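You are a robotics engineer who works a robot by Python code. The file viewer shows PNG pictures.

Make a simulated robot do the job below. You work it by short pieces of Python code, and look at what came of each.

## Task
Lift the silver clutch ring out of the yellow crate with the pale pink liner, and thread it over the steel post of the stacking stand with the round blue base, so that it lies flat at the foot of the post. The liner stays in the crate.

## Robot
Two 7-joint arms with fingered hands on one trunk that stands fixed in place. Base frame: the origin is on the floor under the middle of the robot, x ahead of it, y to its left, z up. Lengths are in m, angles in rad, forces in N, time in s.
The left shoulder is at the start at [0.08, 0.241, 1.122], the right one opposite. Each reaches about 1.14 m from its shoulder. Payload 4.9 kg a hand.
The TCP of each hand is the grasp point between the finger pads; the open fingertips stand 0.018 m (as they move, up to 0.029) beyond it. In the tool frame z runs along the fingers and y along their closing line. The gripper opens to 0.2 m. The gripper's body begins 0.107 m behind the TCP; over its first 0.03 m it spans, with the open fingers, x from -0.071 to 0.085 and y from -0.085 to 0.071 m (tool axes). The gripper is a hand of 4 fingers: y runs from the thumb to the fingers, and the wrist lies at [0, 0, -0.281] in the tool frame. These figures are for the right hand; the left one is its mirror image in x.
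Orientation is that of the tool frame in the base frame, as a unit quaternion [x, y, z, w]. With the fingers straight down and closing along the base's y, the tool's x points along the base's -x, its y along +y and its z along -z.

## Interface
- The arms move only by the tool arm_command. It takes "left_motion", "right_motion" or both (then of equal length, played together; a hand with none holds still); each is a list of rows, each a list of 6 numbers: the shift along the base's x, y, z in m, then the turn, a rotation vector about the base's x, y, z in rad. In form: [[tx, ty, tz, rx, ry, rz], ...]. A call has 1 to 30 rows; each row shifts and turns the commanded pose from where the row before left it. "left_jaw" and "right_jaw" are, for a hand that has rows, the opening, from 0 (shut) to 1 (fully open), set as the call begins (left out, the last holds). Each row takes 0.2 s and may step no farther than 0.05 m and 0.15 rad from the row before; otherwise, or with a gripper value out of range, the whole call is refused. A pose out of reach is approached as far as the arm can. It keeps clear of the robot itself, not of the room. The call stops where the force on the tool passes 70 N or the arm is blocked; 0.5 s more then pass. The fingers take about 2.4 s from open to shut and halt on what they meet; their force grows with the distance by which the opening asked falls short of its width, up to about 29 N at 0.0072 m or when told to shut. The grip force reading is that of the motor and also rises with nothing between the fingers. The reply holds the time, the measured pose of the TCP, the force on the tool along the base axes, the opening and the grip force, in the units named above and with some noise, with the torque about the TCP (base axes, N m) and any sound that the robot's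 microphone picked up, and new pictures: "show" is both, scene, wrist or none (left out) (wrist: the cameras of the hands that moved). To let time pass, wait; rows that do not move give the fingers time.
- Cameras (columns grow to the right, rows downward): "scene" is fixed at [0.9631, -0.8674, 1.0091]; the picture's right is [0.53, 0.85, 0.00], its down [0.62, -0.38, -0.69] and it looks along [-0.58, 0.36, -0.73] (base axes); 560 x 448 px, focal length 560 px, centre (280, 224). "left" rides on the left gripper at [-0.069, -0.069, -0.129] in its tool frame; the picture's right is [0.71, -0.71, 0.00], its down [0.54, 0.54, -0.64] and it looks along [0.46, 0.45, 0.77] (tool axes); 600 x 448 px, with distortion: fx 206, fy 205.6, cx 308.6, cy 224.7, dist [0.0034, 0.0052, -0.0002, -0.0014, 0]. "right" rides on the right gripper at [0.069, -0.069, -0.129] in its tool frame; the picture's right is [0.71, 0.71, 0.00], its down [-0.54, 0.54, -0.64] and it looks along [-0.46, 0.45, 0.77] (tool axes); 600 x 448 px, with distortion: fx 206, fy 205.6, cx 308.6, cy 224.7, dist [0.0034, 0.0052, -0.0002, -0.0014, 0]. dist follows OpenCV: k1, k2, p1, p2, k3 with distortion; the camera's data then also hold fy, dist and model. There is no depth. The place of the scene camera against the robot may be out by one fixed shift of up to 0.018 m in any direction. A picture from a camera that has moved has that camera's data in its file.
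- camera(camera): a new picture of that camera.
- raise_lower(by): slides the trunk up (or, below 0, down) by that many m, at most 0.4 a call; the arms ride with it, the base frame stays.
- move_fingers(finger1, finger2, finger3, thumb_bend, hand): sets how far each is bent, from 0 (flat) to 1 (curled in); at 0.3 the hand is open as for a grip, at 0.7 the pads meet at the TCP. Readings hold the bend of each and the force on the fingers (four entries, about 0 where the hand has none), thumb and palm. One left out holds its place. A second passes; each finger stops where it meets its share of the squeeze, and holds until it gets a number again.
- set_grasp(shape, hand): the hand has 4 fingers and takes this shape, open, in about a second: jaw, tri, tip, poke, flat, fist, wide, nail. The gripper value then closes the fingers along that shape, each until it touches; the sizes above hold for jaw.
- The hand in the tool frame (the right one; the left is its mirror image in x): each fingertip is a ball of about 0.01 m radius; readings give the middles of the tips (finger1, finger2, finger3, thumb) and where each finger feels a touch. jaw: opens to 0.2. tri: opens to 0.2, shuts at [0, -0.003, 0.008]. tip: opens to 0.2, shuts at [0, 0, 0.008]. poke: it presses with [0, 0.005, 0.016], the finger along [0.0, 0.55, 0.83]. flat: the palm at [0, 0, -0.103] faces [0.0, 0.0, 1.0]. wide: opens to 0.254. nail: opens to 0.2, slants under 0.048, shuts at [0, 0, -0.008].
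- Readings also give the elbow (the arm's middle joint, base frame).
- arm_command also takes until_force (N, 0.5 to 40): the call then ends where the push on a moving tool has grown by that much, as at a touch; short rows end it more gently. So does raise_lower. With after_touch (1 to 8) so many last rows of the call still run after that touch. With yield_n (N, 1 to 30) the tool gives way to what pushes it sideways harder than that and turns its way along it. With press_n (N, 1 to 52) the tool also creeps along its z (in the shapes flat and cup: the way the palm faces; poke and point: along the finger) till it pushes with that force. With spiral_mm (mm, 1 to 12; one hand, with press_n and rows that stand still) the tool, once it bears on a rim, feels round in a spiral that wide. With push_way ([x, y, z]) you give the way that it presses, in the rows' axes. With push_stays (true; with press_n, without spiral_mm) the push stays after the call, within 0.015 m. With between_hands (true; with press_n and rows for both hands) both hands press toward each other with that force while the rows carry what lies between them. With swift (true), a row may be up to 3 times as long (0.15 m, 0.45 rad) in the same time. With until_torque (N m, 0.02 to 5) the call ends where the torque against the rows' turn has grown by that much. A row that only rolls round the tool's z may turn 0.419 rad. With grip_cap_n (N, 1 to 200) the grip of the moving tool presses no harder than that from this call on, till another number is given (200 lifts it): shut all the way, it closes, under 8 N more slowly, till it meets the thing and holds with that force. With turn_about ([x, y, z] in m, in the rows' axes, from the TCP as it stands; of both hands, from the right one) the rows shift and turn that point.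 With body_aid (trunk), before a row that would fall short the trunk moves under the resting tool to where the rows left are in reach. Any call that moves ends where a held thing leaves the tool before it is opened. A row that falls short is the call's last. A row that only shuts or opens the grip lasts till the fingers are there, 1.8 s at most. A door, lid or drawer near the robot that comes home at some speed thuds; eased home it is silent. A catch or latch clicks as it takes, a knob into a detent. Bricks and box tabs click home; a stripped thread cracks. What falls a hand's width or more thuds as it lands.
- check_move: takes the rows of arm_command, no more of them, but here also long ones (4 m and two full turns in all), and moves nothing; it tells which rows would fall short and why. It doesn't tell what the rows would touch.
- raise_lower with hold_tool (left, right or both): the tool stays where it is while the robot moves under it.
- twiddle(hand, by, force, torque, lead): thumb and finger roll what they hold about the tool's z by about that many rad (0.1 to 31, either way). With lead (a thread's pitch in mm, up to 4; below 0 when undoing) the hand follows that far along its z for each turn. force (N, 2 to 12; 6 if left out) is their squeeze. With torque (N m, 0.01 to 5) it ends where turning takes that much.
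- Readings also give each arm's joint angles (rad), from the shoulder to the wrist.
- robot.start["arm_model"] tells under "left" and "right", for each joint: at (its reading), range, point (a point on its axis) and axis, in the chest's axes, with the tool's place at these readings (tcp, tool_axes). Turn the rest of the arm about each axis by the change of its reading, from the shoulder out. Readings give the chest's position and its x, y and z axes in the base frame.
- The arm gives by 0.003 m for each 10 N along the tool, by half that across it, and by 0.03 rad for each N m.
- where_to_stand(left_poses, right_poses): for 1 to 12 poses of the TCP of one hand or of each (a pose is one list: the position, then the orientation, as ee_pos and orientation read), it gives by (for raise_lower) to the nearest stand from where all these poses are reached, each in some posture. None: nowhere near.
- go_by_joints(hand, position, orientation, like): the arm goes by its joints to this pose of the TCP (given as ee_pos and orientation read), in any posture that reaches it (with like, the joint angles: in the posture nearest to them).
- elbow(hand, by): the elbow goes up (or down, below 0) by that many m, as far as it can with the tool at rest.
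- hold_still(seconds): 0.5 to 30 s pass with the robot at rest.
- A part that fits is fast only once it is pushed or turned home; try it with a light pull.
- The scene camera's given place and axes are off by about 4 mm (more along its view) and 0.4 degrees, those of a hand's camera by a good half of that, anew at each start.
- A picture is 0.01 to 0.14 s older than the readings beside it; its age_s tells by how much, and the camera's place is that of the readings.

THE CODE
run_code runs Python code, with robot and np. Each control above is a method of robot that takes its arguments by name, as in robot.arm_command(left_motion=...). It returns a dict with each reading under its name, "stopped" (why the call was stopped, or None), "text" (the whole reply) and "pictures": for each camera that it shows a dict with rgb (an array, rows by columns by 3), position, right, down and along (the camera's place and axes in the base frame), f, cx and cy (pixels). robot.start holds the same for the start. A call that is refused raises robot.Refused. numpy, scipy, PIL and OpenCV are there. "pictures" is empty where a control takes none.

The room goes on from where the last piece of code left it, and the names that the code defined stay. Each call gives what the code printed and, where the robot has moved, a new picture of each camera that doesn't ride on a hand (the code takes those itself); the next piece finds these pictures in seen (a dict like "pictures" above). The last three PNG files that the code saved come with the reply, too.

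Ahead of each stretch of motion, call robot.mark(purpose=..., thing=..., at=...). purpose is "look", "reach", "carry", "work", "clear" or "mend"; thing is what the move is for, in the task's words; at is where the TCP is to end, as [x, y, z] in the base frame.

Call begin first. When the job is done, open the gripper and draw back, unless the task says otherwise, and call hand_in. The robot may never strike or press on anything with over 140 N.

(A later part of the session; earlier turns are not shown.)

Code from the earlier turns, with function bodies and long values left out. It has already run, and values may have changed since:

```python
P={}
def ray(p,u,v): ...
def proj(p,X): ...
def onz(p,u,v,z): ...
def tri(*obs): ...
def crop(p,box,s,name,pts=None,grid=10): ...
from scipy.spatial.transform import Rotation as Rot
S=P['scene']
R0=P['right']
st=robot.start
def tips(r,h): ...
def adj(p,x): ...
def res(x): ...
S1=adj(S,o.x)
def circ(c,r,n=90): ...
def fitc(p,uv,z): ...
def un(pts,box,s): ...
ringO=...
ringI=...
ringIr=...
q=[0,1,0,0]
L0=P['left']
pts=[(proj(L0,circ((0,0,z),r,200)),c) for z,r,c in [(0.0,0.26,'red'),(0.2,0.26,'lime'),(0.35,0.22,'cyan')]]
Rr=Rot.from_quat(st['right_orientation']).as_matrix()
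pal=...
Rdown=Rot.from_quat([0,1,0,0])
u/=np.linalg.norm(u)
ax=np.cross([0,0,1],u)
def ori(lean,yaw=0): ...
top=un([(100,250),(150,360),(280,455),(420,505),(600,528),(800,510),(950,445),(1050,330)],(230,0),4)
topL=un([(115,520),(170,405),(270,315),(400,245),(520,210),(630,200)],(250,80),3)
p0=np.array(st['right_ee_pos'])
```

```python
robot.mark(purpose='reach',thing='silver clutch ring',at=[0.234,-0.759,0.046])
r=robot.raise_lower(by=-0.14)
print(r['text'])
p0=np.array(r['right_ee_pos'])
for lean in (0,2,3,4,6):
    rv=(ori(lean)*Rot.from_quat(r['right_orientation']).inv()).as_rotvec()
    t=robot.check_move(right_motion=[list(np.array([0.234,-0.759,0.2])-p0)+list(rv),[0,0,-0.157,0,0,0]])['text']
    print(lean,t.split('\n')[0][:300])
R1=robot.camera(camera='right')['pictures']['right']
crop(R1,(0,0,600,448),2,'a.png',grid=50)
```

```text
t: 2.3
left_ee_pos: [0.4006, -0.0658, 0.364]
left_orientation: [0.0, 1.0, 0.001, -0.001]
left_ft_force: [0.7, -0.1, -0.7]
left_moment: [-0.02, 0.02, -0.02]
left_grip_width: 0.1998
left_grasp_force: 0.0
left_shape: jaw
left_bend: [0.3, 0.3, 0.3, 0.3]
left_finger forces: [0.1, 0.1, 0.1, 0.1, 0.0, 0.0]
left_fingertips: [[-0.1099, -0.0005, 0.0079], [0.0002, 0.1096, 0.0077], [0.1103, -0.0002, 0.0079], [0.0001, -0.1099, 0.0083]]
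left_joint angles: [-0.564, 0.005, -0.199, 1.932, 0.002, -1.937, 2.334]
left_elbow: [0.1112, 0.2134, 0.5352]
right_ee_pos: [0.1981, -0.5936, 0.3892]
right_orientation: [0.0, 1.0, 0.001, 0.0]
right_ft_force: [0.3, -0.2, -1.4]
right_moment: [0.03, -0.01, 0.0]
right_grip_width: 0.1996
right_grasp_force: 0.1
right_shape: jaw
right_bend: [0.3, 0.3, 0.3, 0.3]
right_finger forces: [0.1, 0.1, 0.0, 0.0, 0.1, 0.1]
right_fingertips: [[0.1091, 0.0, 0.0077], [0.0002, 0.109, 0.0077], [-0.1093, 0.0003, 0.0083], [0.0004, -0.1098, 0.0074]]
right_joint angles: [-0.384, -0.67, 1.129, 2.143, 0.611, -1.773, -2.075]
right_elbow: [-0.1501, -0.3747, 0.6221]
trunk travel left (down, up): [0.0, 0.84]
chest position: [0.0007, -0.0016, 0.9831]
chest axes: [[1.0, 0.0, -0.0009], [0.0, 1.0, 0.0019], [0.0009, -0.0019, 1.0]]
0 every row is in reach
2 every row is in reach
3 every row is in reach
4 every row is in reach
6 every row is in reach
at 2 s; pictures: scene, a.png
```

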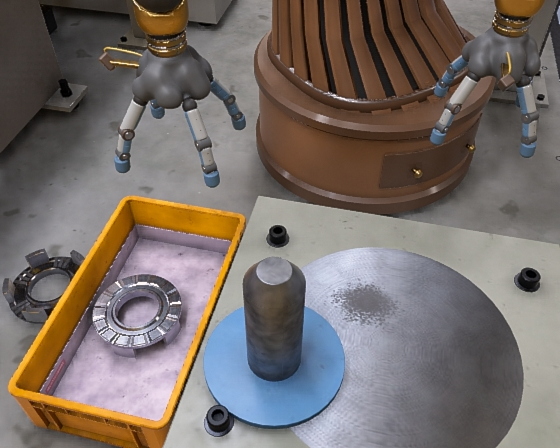

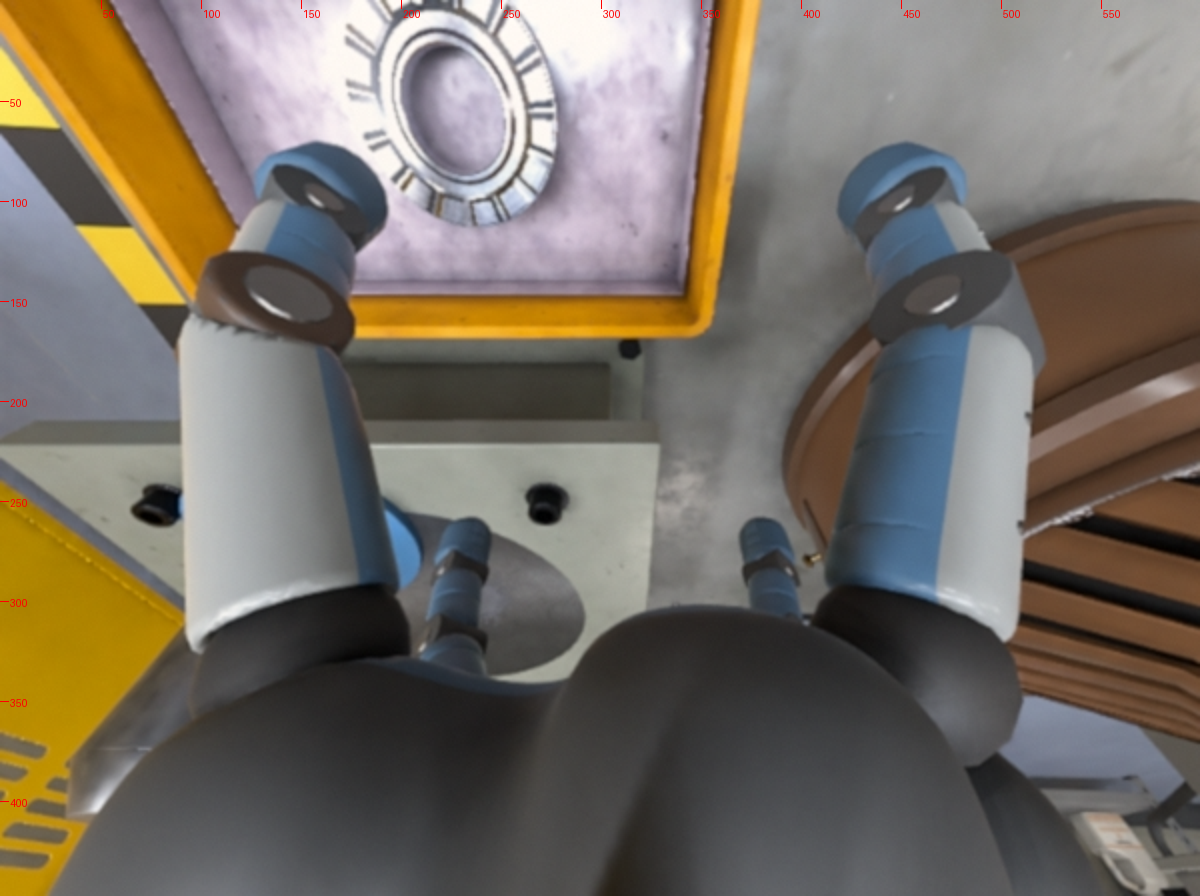

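```python
Sn=seen['scene']
crop(R1,(130,0,390,180),4,'a.png')
crop(R0,(130,0,390,180),4,'b.png')
# average several scene frames for less grain
fr=[robot.camera(camera='scene')['pictures']['scene']['rgb'].astype(float) for _ in range(6)]
Sa=dict(S1);Sa['rgb']=np.mean(fr,0).round().astype(np.uint8)
crop(Sa,(0,185,260,448),4,'c.png')
```

```text
at 2 s; pictures: a.png, b.png, c.png
```

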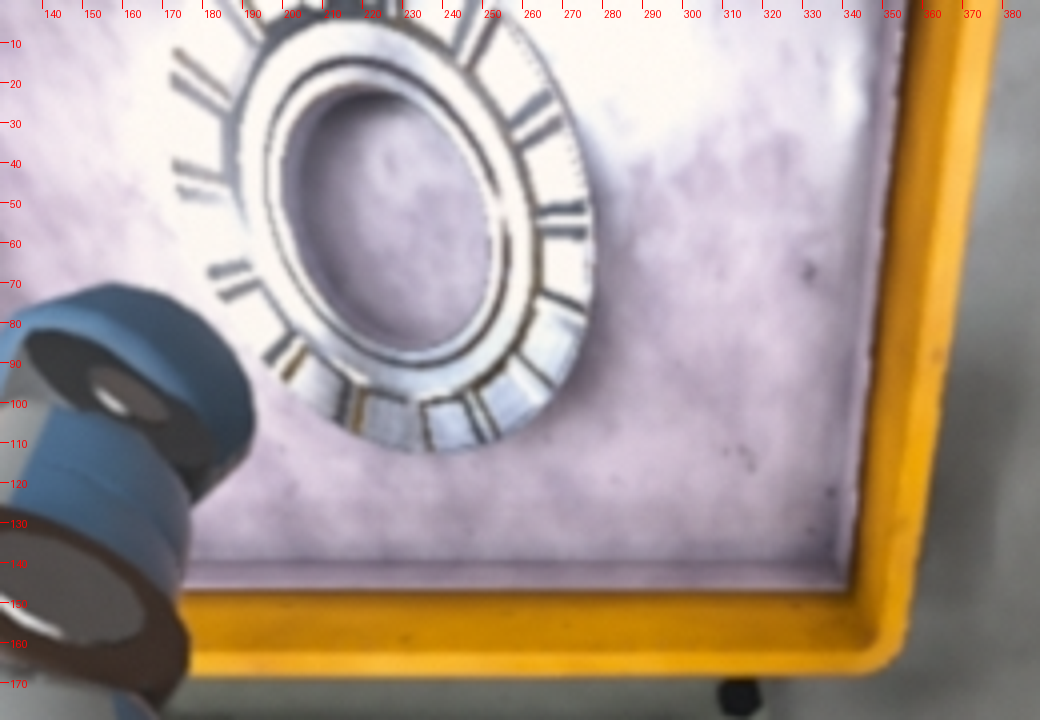

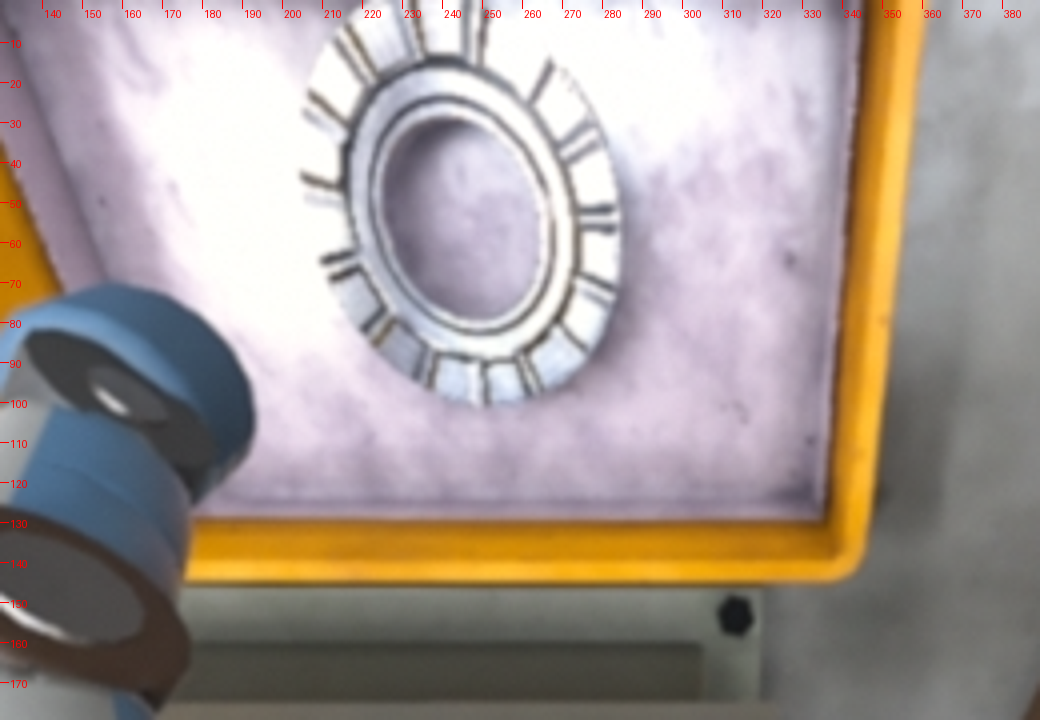

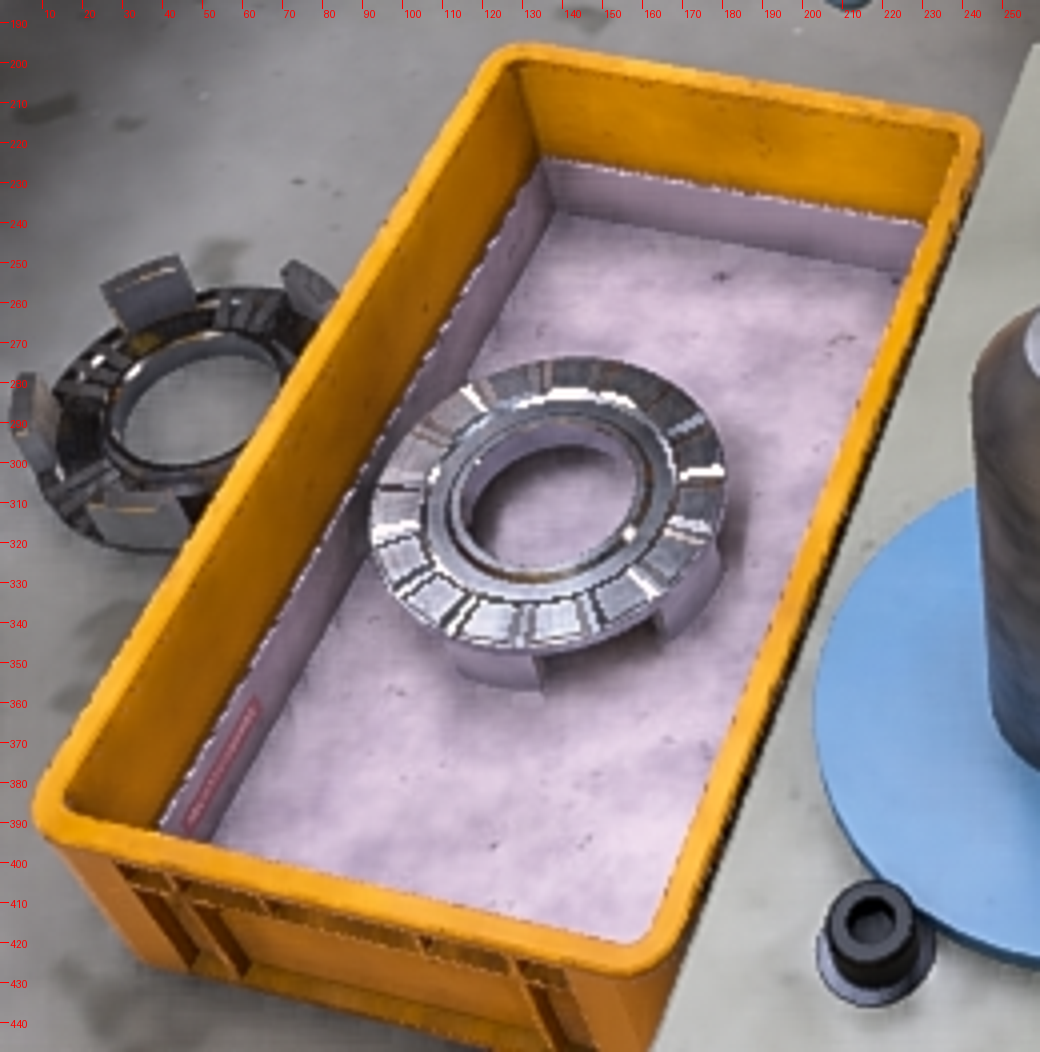

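```python
B=(130,0);C=(0,185)
sp=tri((S1,*un([(722,275)],C,4)[0]),(R0,*un([(790,261)],B,4)[0]),(R1,*un([(809,271)],B,4)[0]));print('speck',sp)
sp2=tri((S1,*un([(896,281)],C,4)[0]),(R0,*un([(810,440)],B,4)[0]),(R1,*un([(831,492)],B,4)[0]));print('speck2',sp2)
print('rim inner corner',tri((S1,*un([(962,132)],C,4)[0]),(R0,*un([(842,556)],B,4)[0]),(R1,*un([(878,645)],B,4)[0])))
ringI1=un([(281,170),(295,112),(345,82),(410,95),(465,155),(492,240),(480,315),(430,350),(370,335),(310,265)],B,4)
for z in(0.04,0.045,0.05,0.055):print(z,fitc(R1,ringI1,z),fitc(R0,ringIr,z),fitc(S1,ringI,z))
n=np.array([0.7071,0.7071]);c=np.array([0.234,-0.759])
def lat(X):return round(float((X[:2]-c)@n),4)
print('far wall floor',[lat(onz(S1,*uv,0.009)) for uv in un([(555,207),(365,545),(210,842)],C,4)])
print('liner top',[(z,[lat(onz(S1,*uv,z)) for uv in un([(546,158),(360,470),(160,825)],C,4)]) for z in (0.04,0.05,0.06)])
print('far rim inner',[(z,[lat(onz(S1,*uv,z)) for uv in un([(503,70),(300,400),(68,795)],C,4)]) for z in (0.12,0.13,0.14)])
print('near rim inner',[(z,[lat(onz(S1,*uv,z)) for uv in un([(962,140),(810,520),(655,925)],C,4)]) for z in (0.12,0.13,0.14)])
print('near wall floor',[lat(onz(R1,*uv,0.009)) for uv in un([(200,562),(820,560)],B,4)])
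```

```text
speck (array([ 0.11201148, -0.61239024,  0.00725673]), [0.0013, 0.0004, 0.0011])
speck2 (array([ 0.1683516 , -0.5281494 ,  0.00573587]), [0.0009, 0.001, 0.0008])
rim inner corner (array([ 0.18814995, -0.48935372,  0.12531737]), [0.0017, 0.0011, 0.0006])
0.04 (array([ 0.2351, -0.7606,  0.0453]), 0.0011) (array([ 0.2361, -0.76  ,  0.0452]), 0.0007) (array([ 0.2266, -0.7575,  0.0456]), 0.0008)
0.045 (array([ 0.234 , -0.7596,  0.0448]), 0.0011) (array([ 0.2352, -0.7592,  0.0448]), 0.0007) (array([ 0.2303, -0.758 ,  0.0454]), 0.0008)
0.05 (array([ 0.2329, -0.7586,  0.0443]), 0.0011) (array([ 0.2344, -0.7584,  0.0444]), 0.0006) (array([ 0.2341, -0.7586,  0.0452]), 0.0008)
0.055 (array([ 0.2317, -0.7576,  0.0439]), 0.0011) (array([ 0.2335, -0.7577,  0.0441]), 0.0006) (array([ 0.2378, -0.7591,  0.0449]), 0.0007)
far wall floor [-0.0956, -0.099, -0.0958]
liner top [(0.04, [-0.0995, -0.1056, -0.1058]), (0.05, [-0.094, -0.1, -0.1002]), (0.06, [-0.0885, -0.0944, -0.0946])]
far rim inner [(0.12, [-0.1054, -0.1081, -0.1061]), (0.13, [-0.0993, -0.102, -0.1]), (0.14, [-0.0932, -0.0959, -0.0939])]
near rim inner [(0.12, [0.1592, 0.1567, 0.1575]), (0.13, [0.1623, 0.1598, 0.1606]), (0.14, [0.1654, 0.1629, 0.1637])]
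near wall floor [0.1553, 0.1538]
at 2 s; pictures: none, as the robot has not moved
```

```python
from scipy.interpolate import CubicSpline
def bez(pts,n=400):
    pts=np.array(pts,float);t=np.linspace(0,1,n)[:,None];Q=[np.tile(p,(n,1)) for p in pts]
    while len(Q)>1: Q=[(1-t)*a+t*b for a,b in zip(Q[:-1],Q[1:])]
    return Q[0]
def rows_along(path,n,rv=(0,0,0),ramp=0.3):
    s=np.r_[0,np.cumsum(np.linalg.norm(np.diff(path,axis=0),axis=1))]
    t=(np.arange(n)+.5)/n;v=np.minimum(1,np.minimum(t,1-t)/ramp);f=np.r_[0,np.cumsum(v)]/v.sum()
    X=np.c_[[np.interp(f*s[-1],s,path[:,k]) for k in range(3)]].T
    return np.c_[np.diff(X,axis=0),np.diff(f)[:,None]*np.array(rv)[None]].tolist()
def brief(r):
    for k in ['stopped','t','right_ee_pos','right_orientation','right_ft_force','right_moment','right_grip_width','right_grasp_force','right_bend','right_finger forces','right_fingertips','right_joint angles','chest position']: print(k,r.get(k))
    for l in r['text'].split('\n'):
        if not l.startswith(('left_','right_','t:','chest','trunk')): print('>>',l)
p0=np.array(r['right_ee_pos']);g=np.array([0.2345,-0.7577,0.15])
rows=rows_along(bez([p0,[0.228,-0.735,0.33],[g[0],g[1],0.24],g]),10)
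print(np.round(np.linalg.norm(np.array(rows)[:,:3],axis=1),3))
r=robot.arm_command(right_motion=rows,show='wrist');brief(r)
R2=r['pictures']['right'];R2=robot.camera(camera='right')['pictures']['right']
crop(R2,(100,0,500,330),3,'a.png',[(proj(R2,circ((0.2335,-0.7587,0.048),0.045)),'red'),(proj(R2,circ((0.2335,-0.7587,0.048),0.09)),'red')],grid=20)
```

```text
[0.007 0.022 0.037 0.045 0.045 0.045 0.045 0.037 0.022 0.007]
stopped None
t 5.3
right_ee_pos [0.2325, -0.7584, 0.1506]
right_orientation [0.0, 1.0, 0.001, 0.0]
right_ft_force [0.3, 0.0, -0.3]
right_moment [0.0, 0.06, 0.01]
right_grip_width 0.1996
right_grasp_force 0.2
right_bend [0.3, 0.3, 0.3, 0.3]
right_finger forces [0.0, 0.0, 0.1, 0.1, 0.0, 0.0]
right_fingertips [[0.1091, 0.0, 0.0077], [0.0002, 0.109, 0.0077], [-0.1093, 0.0003, 0.0083], [0.0004, -0.1098, 0.0074]]
right_joint angles [-1.028, -0.593, 1.555, 1.136, 0.641, -1.206, -2.356]
chest position [0.0008, -0.0029, 0.9815]
>> right joints allow a turn about the tool's z of: [5.585, -0.873]
at 5 s; pictures: scene, a.png
```

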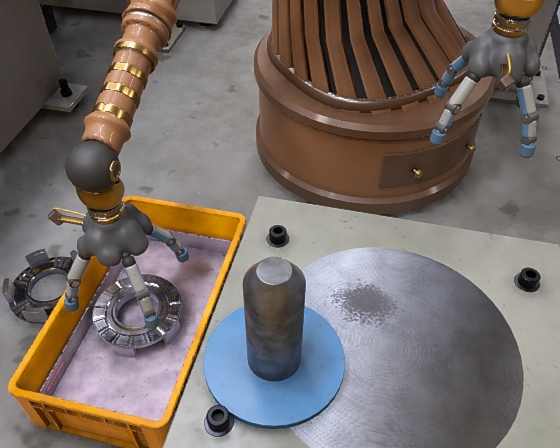

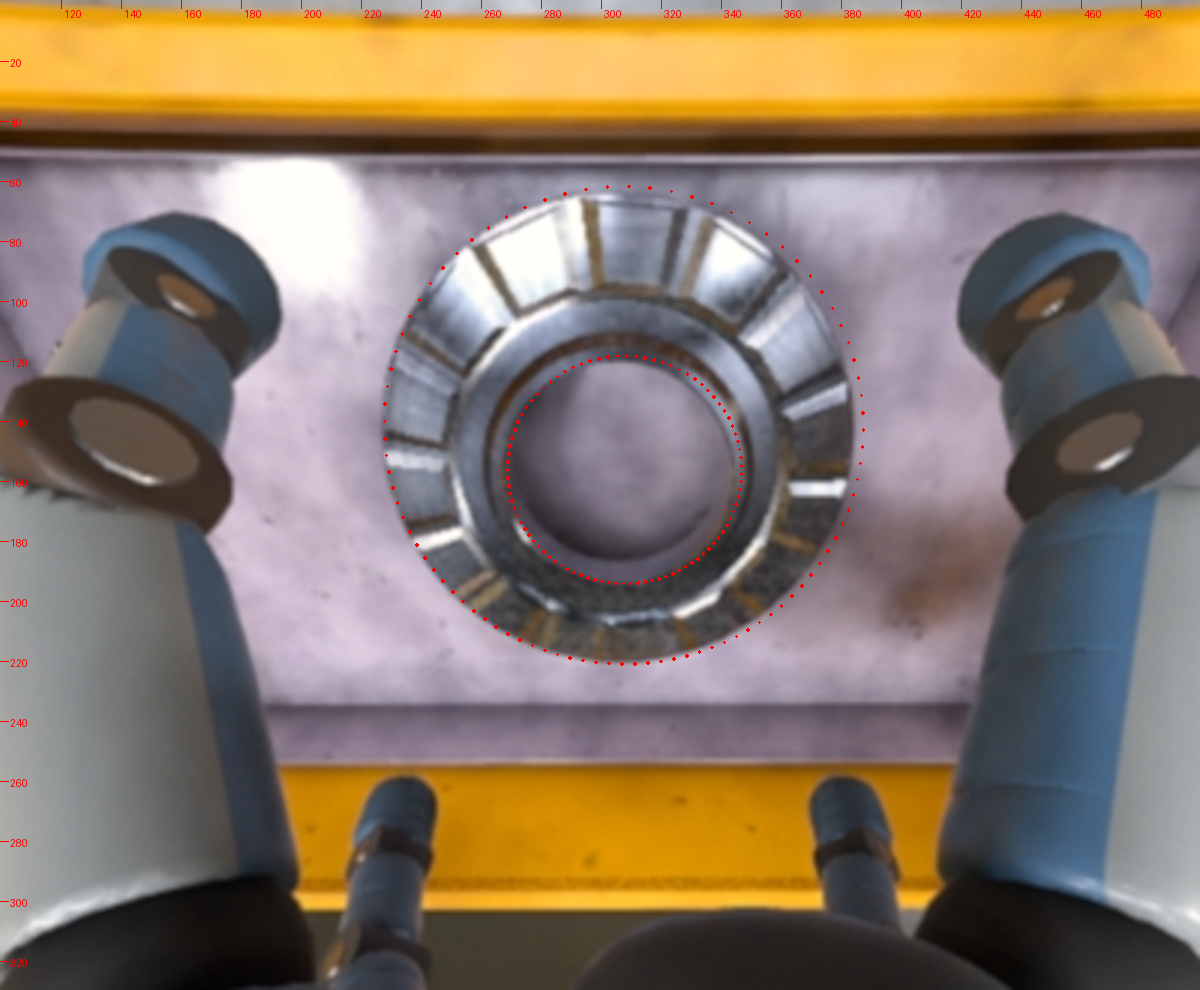

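```python
D=(100,0)
o2=un([(385,425),(405,330),(470,245),(560,198),(620,192),(700,206),(785,262),(840,350),(853,430),(835,520),(780,603),(700,652),(620,663),(530,648),(455,600),(402,520)],D,3)
i2=un([(511,465),(530,405),(575,370),(622,360),(680,375),(722,415),(737,470),(720,530),(675,572),(622,583),(565,570),(525,525)],D,3)
for z in(0.04,0.044,0.048,0.052):print(z,fitc(R2,o2,z),fitc(R2,i2,z),fitc(S1,ringO,z))
print(proj(R2,tips(r,'right')))
print('wall',[lat(onz(R2,*uv,0.05)) for uv in un([(300,158),(620,158),(900,156)],D,3)],[lat(onz(R2,*uv,0.125)) for uv in un([(300,115),(620,118),(900,115)],D,3)])
print(robot.check_move(right_motion=[[0.001,-0.0005,-0.105,0,0,0]])['text'])
```

```text
0.04 (array([ 0.238 , -0.7572,  0.0923]), 0.0007) (array([ 0.2366, -0.7563,  0.0457]), 0.0005) (array([ 0.227 , -0.7588,  0.0906]), 0.0013)
0.044 (array([ 0.2368, -0.7584,  0.0907]), 0.0007) (array([ 0.2354, -0.7575,  0.0449]), 0.0005) (array([ 0.23  , -0.7592,  0.0902]), 0.0013)
0.048 (array([ 0.2356, -0.7595,  0.0892]), 0.0007) (array([ 0.2342, -0.7587,  0.0442]), 0.0005) (array([ 0.233 , -0.7596,  0.0898]), 0.0013)
0.052 (array([ 0.2344, -0.7607,  0.0876]), 0.0007) (array([ 0.233 , -0.7598,  0.0434]), 0.0005) (array([ 0.236 , -0.7601,  0.0895]), 0.0013)
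[[445.13855432  95.77541827]
 [382.48380133 267.50692694]
 [235.51991952 267.76792365]
 [170.65730516  93.98261144]]
wall [-0.096, -0.0965, -0.0968] [-0.1023, -0.1023, -0.1026]
every row is in reach
right fingertips at the last pose, as now bent (base frame): [[0.126, -0.759, 0.037], [0.235, -0.65, 0.037], [0.344, -0.759, 0.037], [0.235, -0.869, 0.037]]
at 5 s; pictures: scene
```

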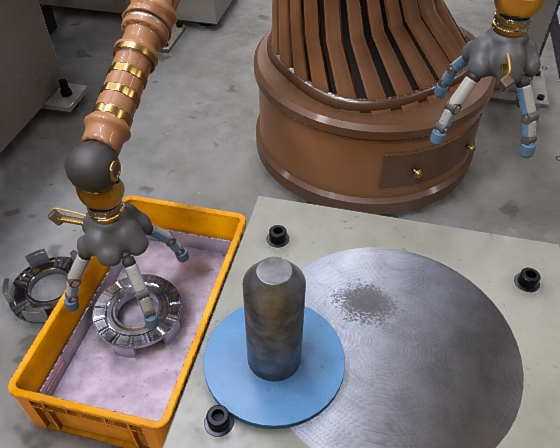

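```python
p0=np.array(r['right_ee_pos'])
rows=rows_along(bez([p0,p0+[0.001,-0.0003,-0.104]]),8,ramp=0.4)
r=robot.arm_command(right_motion=rows);brief(r)
R3=robot.camera(camera='right')['pictures']['right']
crop(R3,(100,0,500,330),3,'a.png',[(proj(R3,circ((0.234,-0.7588,0.048),0.045)),'red'),(proj(R3,circ((0.234,-0.7588,0.048),0.09)),'red')],grid=20)
s=robot.camera(camera='scene')['pictures']['scene'];crop(s,(50,230,230,380),6,'b.png')
```

```text
stopped None
t 7.3
right_ee_pos [0.2356, -0.7595, 0.0455]
right_orientation [0.0, 1.0, 0.001, 0.0]
right_ft_force [-0.4, -0.5, 0.6]
right_moment [0.0, 0.0, 0.03]
right_grip_width 0.1996
right_grasp_force 0.0
right_bend [0.3, 0.3, 0.3, 0.3]
right_finger forces [0.0, 0.0, 0.1, 0.1, 0.0, 0.0]
right_fingertips [[0.1091, 0.0, 0.0077], [0.0002, 0.109, 0.0077], [-0.1093, 0.0003, 0.0083], [0.0004, -0.1098, 0.0074]]
right_joint angles [-1.419, -0.607, 1.693, 0.581, 0.84, -0.866, -2.496]
chest position [0.0012, -0.003, 0.9815]
>> right joints allow a turn about the tool's z of: [5.585, -0.524]
at 7 s; pictures: scene, a.png, b.png
```

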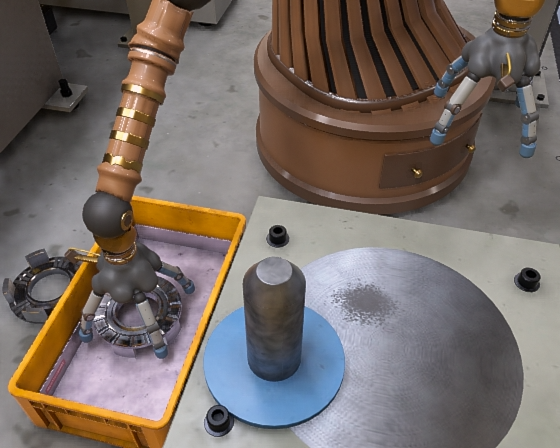

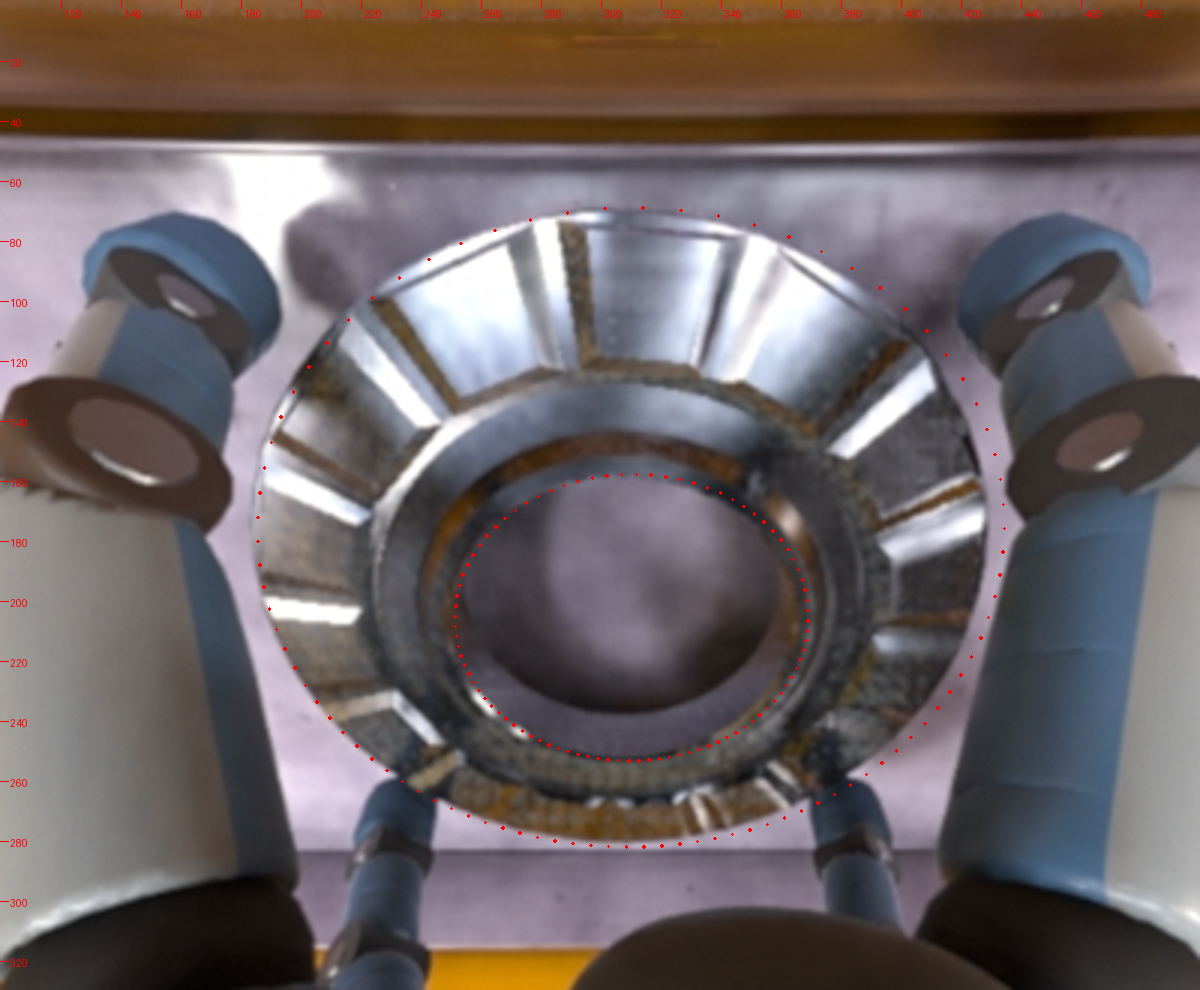

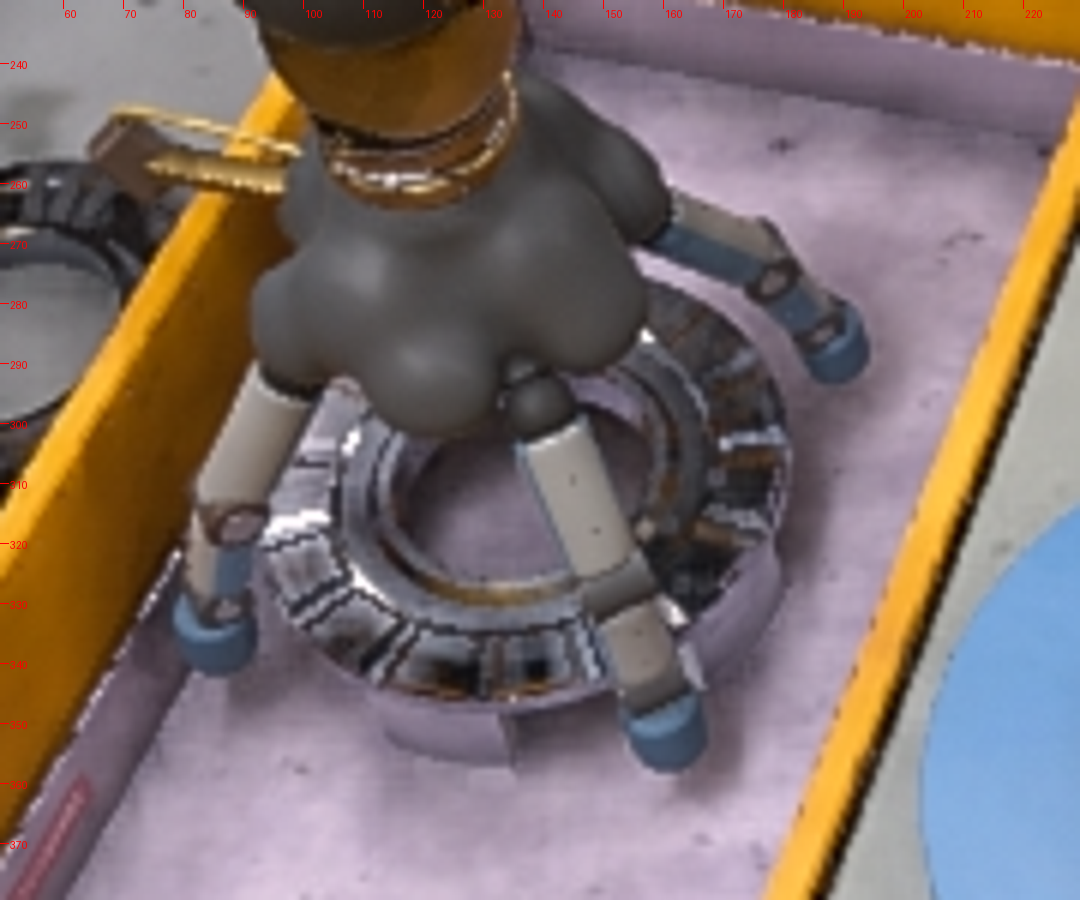

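```python
r=robot.arm_command(right_motion=[[0]*6]*3,right_jaw=0.0);brief(r)
print(r['text'])
R4=robot.camera(camera='right')['pictures']['right']
crop(R4,(100,0,500,330),3,'a.png',grid=20)
s=robot.camera(camera='scene')['pictures']['scene'];crop(s,(50,230,230,380),6,'b.png')
```

```text
stopped None
t 9.2
right_ee_pos [0.2357, -0.7595, 0.045]
right_orientation [0.0, 1.0, 0.001, -0.002]
right_ft_force [2.4, -2.0, 1.6]
right_moment [0.0, 0.12, 0.08]
right_grip_width 0.1729
right_grasp_force 28.7
right_bend [0.35, 0.37, 0.37, 0.35]
right_finger forces [25.1, 26.1, 25.7, 0.0, 29.2, 0.0]
right_fingertips [[0.0988, -0.0003, 0.0091], [0.0001, 0.093, 0.009], [-0.0912, -0.0009, 0.0089], [0.0, -0.0969, 0.0073]]
right_joint angles [-1.424, -0.609, 1.693, 0.576, 0.84, -0.866, -2.494]
chest position [0.0013, -0.0032, 0.9815]
>> right joints allow a turn about the tool's z of: [5.585, -0.524]
t: 9.2
left_ee_pos: [0.4007, -0.0658, 0.3635]
left_orientation: [0.0, 1.0, 0.001, -0.001]
left_ft_force: [0.4, -0.6, -0.5]
left_mean force: [-0.05, -0.1, 0.2]
left_moment: [0.0, 0.01, 0.02]
left_grip_width: 0.1998
left_grasp_force: 0.1
left_shape: jaw
left_bend: [0.3, 0.3, 0.3, 0.3]
left_finger forces: [0.0, 0.0, 0.0, 0.0, 0.1, 0.0]
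left_fingertips: [[-0.1099, -0.0005, 0.0079], [0.0002, 0.1096, 0.0077], [0.1103, -0.0002, 0.0079], [0.0001, -0.1099, 0.0083]]
left_joint angles: [-0.564, 0.003, -0.199, 1.936, 0.002, -1.939, 2.334]
left_elbow: [0.1111, 0.2083, 0.536]
right_ee_pos: [0.2357, -0.7595, 0.045]
right_orientation: [0.0, 1.0, 0.001, -0.002]
right_ft_force: [2.4, -2.0, 1.6]
right_mean force: [0.15, -0.45, -0.17]
right_moment: [0.0, 0.12, 0.08]
right_grip_width: 0.1729
right_grasp_force: 28.7
right_shape: jaw
right_bend: [0.35, 0.37, 0.37, 0.35]
right_finger forces: [25.1, 26.1, 25.7, 0.0, 29.2, 0.0]
right_fingertips: [[0.0988, -0.0003, 0.0091], [0.0001, 0.093, 0.009], [-0.0912, -0.0009, 0.0089], [0.0, -0.0969, 0.0073]]
right_touch: [[0.0928, 0.0002, 0.0076], [-0.0008, 0.0866, 0.0074], [-0.0869, 0.001, 0.0035], [0.0001, -0.0905, 0.0031]]
right_joint angles: [-1.424, -0.609, 1.693, 0.576, 0.84, -0.866, -2.494]
right_elbow: [0.0848, -0.5051, 0.6172]
right joints allow a turn about the tool's z of: [5.585, -0.524]
trunk travel left (down, up): [0.0, 0.84]
chest position: [0.0013, -0.0032, 0.9815]
chest axes: [[1.0, 0.0001, -0.0018], [-0.0001, 1.0, 0.0028], [0.0018, -0.0028, 1.0]]
at 9 s; pictures: scene, a.png, b.png
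```

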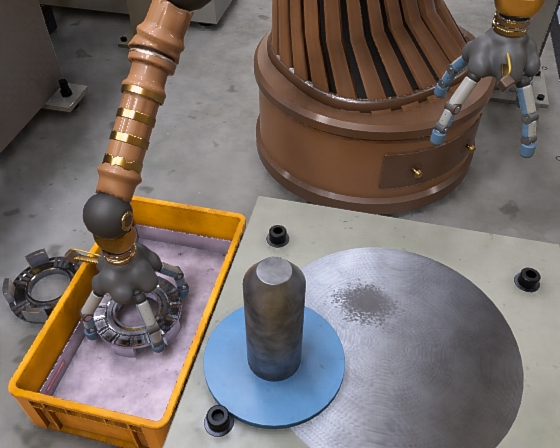

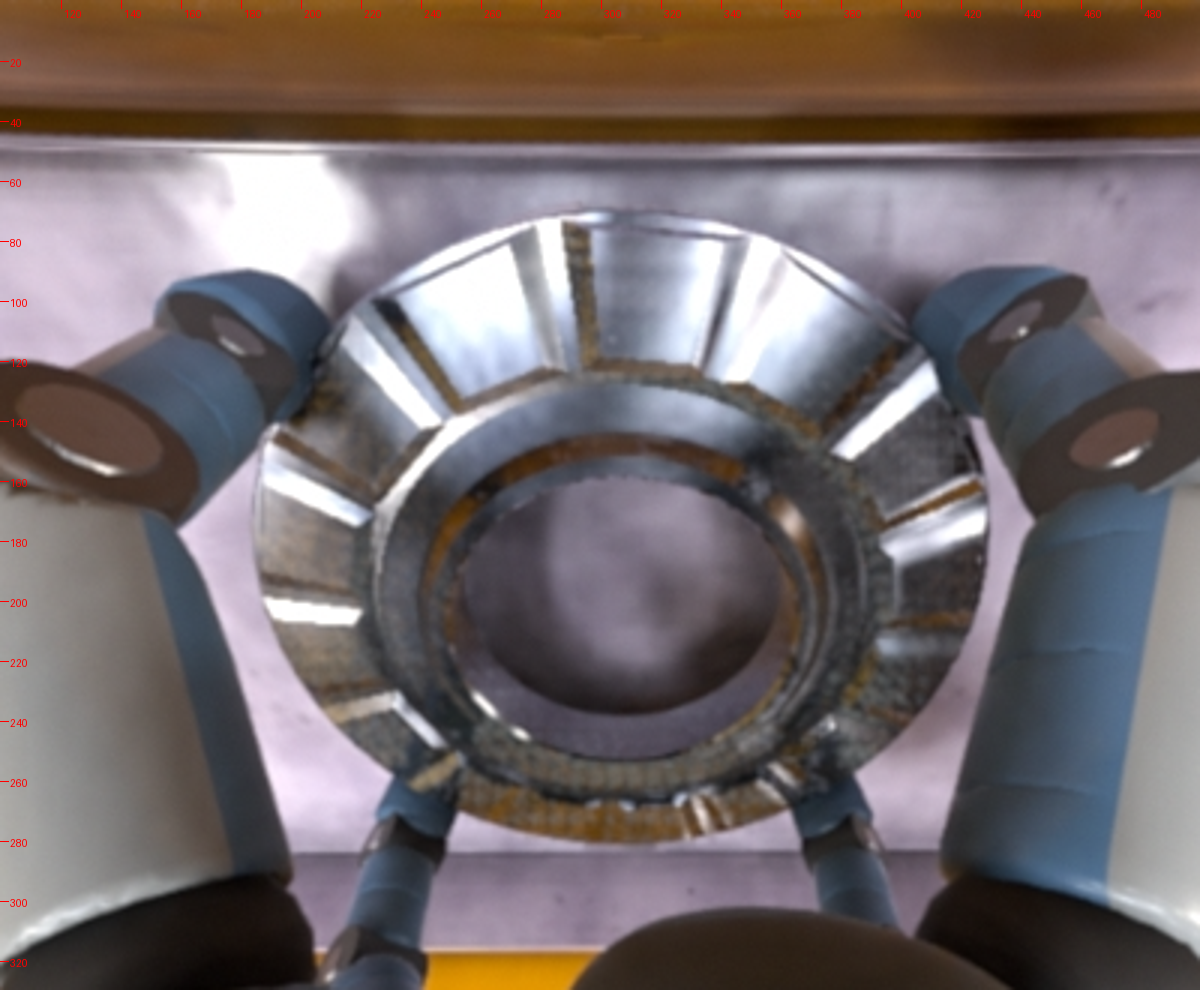

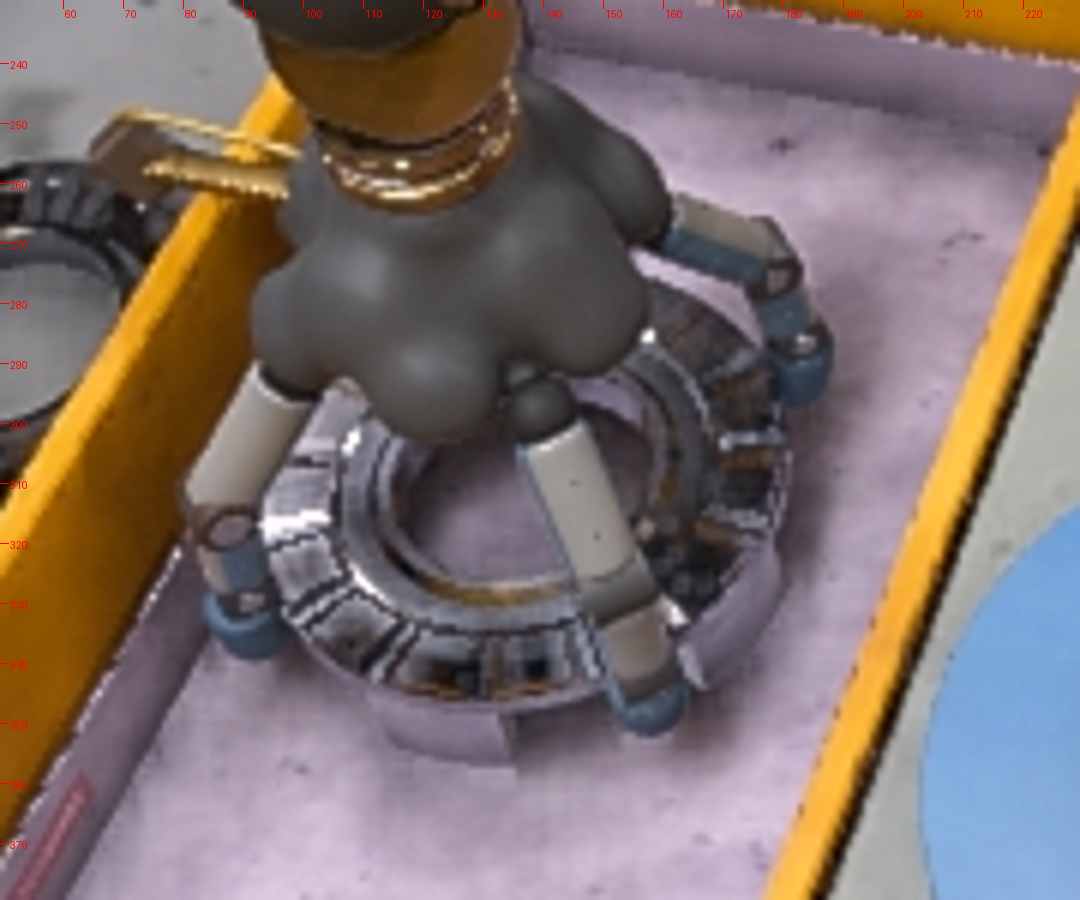

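```python
robot.mark(purpose='carry',thing='silver clutch ring',at=[0.584,-0.640,0.37])
p0=np.array(r['right_ee_pos'])
rows=rows_along(bez([p0,p0+[0.004,0.004,0.06],p0+[0.016,0.014,0.19]]),10,ramp=0.4)
print(np.round(np.linalg.norm(np.array(rows)[:,:3],axis=1),3))
r=robot.arm_command(right_motion=rows);brief(r);print(r.get('right_touch'))
R5=robot.camera(camera='right')['pictures']['right']
crop(R5,(0,0,600,448),2,'a.png',grid=50)
s=robot.camera(camera='scene')['pictures']['scene'];crop(s,(0,130,300,448),3,'b.png',grid=20)
```

```text
[0.004 0.012 0.02  0.028 0.032 0.032 0.028 0.02  0.012 0.004]
stopped None
t 11.7
right_ee_pos [0.2517, -0.7441, 0.2369]
right_orientation [0.0, 1.0, 0.001, -0.002]
right_ft_force [-0.1, 0.5, -20.0]
right_moment [0.04, -0.04, 0.01]
right_grip_width 0.1718
right_grasp_force 28.1
right_bend [0.35, 0.36, 0.37, 0.36]
right_finger forces [27.5, 28.4, 27.8, 0.0, 29.3, 0.0]
right_fingertips [[0.0979, 0.0014, 0.0086], [0.0001, 0.093, 0.009], [-0.091, 0.0012, 0.0088], [0.0, -0.0969, 0.0073]]
right_joint angles [-0.909, -0.604, 1.522, 1.433, 0.611, -1.429, -2.271]
chest position [0.0015, -0.003, 0.9807]
>> right joints allow a turn about the tool's z of: [5.585, -1.047]
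[[0.0919, 0.0011, 0.008], [-0.0002, 0.0872, 0.008], [-0.086, -0.0002, 0.0054], [0.0, -0.0911, 0.0015]]
at 12 s; pictures: scene, a.png, b.png
```

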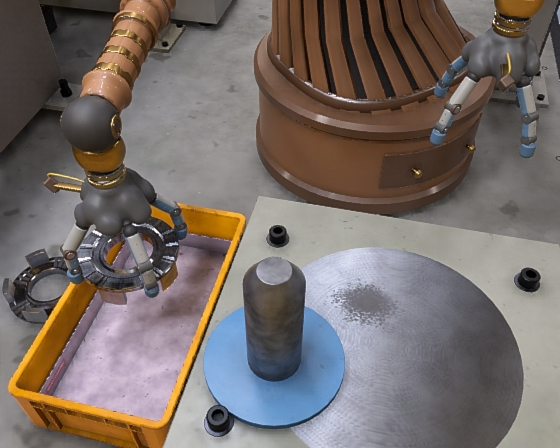

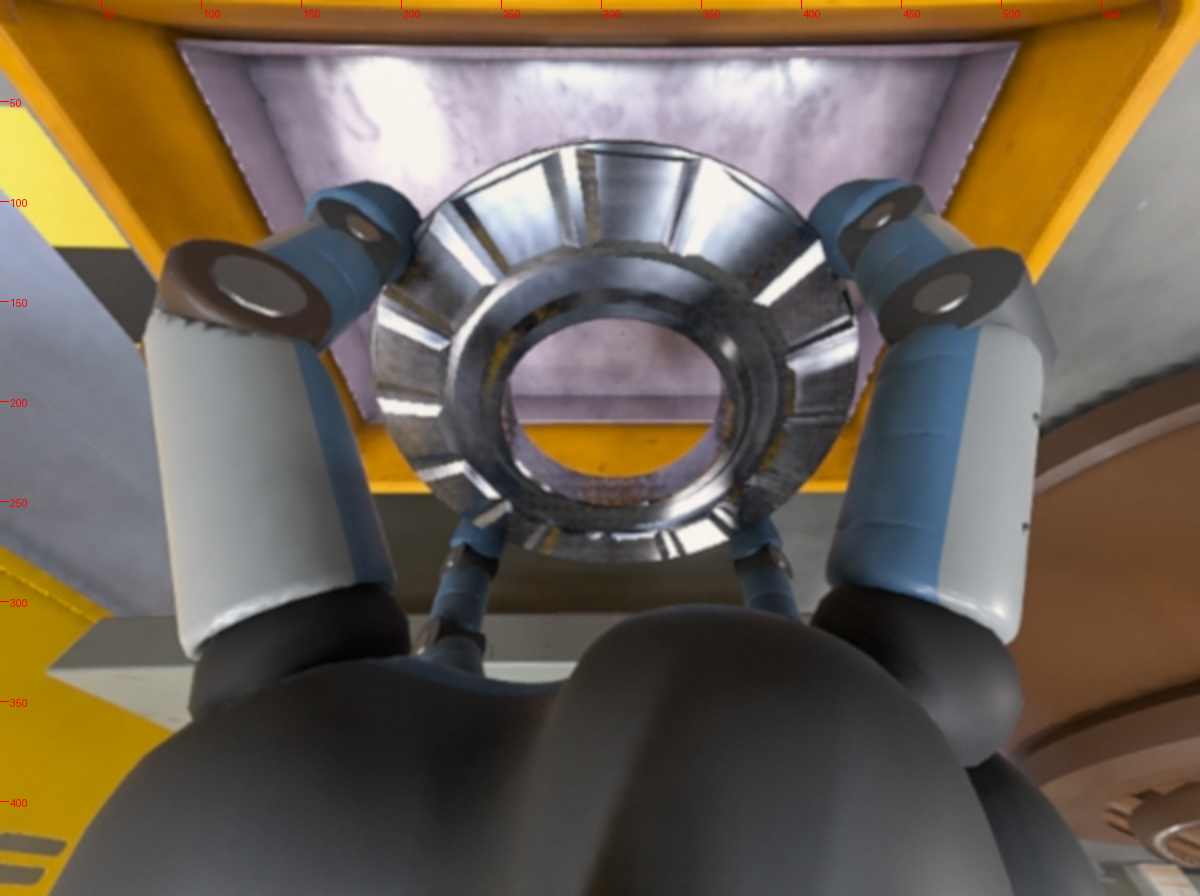

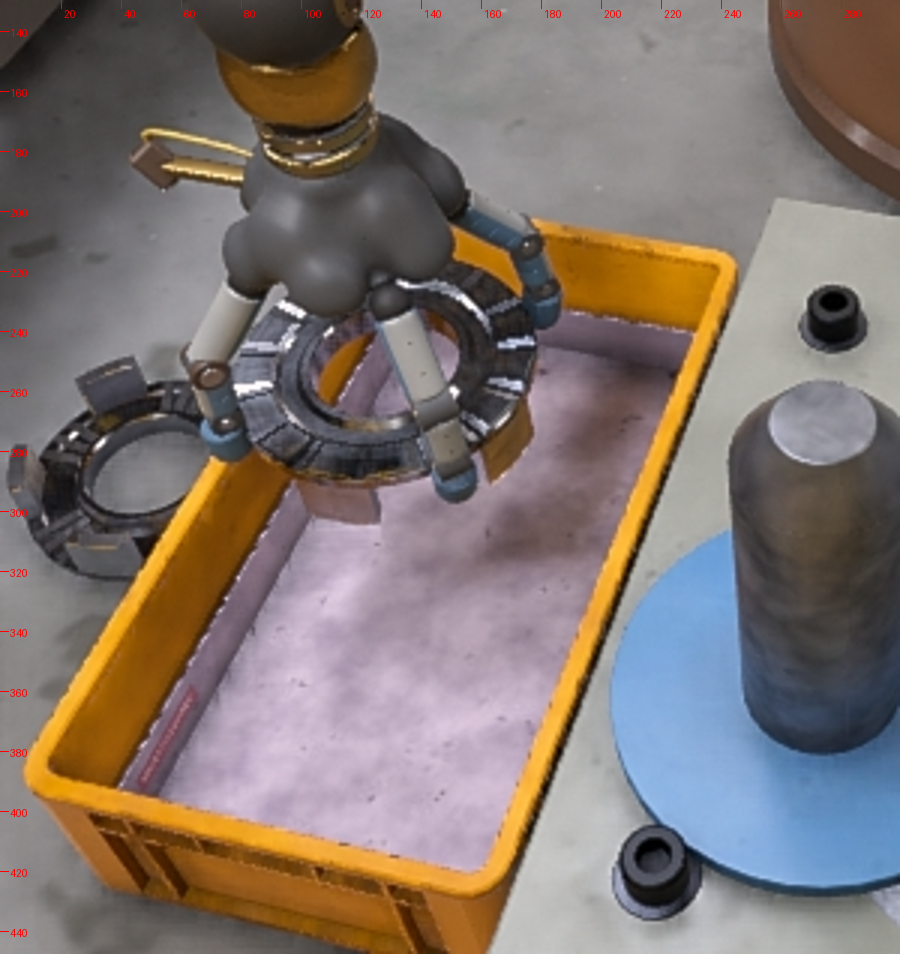

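```python
pc=np.array([0.581,-0.6425])
def postpts(p,pc=pc,zt=0.464,zb=0.26): return [(proj(p,circ((*pc,zt),0.022,40)),'red'),(proj(p,circ((*pc,zt-0.03),0.04,40)),'lime'),(proj(p,circ((*pc,zb),0.04,40)),'lime'),(proj(p,circ((*pc,zb),0.105,60)),'red')]
crop(R1,(10,240,230,430),5,'a.png',postpts(R1))
crop(R0,(60,170,250,340),5,'b.png',postpts(R0))
crop(Sa,(190,240,360,440),5,'c.png',postpts(S1))
p0=np.array(r['right_ee_pos']);g=np.array([0.584,-0.6405,0.53])
path=bez([p0,p0+[0.01,0.005,0.27],[0.38,-0.70,0.60],[0.56,-0.648,0.565],g])
rows=rows_along(path,18,ramp=0.3)
print(np.round(np.linalg.norm(np.array(rows)[:,:3],axis=1),3))
X=p0+np.cumsum(np.array(rows)[:,:3],0)
for x in X: print(np.round(x,3),round(float(np.linalg.norm(x[:2]-pc)),3))
print(robot.check_move(right_motion=rows+[[0,0,-0.17,0,0,0]])['text'])
```

```text
[0.004 0.012 0.021 0.029 0.037 0.045 0.045 0.044 0.044 0.044 0.044 0.044
 0.044 0.037 0.029 0.021 0.012 0.004]
[ 0.252 -0.744  0.241] 0.344
[ 0.252 -0.744  0.253] 0.344
[ 0.254 -0.743  0.274] 0.342
[ 0.257 -0.742  0.303] 0.339
[ 0.263 -0.74   0.339] 0.333
[ 0.274 -0.736  0.382] 0.321
[ 0.289 -0.731  0.424] 0.305
[ 0.31  -0.724  0.462] 0.283
[ 0.337 -0.716  0.497] 0.255
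[ 0.37  -0.705  0.524] 0.22
[ 0.408 -0.693  0.544] 0.18
[ 0.449 -0.681  0.556] 0.137
[ 0.492 -0.668  0.559] 0.093
[ 0.527 -0.658  0.555] 0.056
[ 0.554 -0.65   0.549] 0.028
[ 0.572 -0.644  0.54 ] 0.009
[ 0.581 -0.641  0.533] 0.001
[ 0.584 -0.64   0.53 ] 0.004
every row is in reach
right fingertips at the last pose, as now bent (base frame): [[0.485, -0.64, 0.351], [0.583, -0.548, 0.351], [0.674, -0.64, 0.351], [0.583, -0.738, 0.352]]
at 12 s; pictures: scene, a.png, b.png, c.png
```

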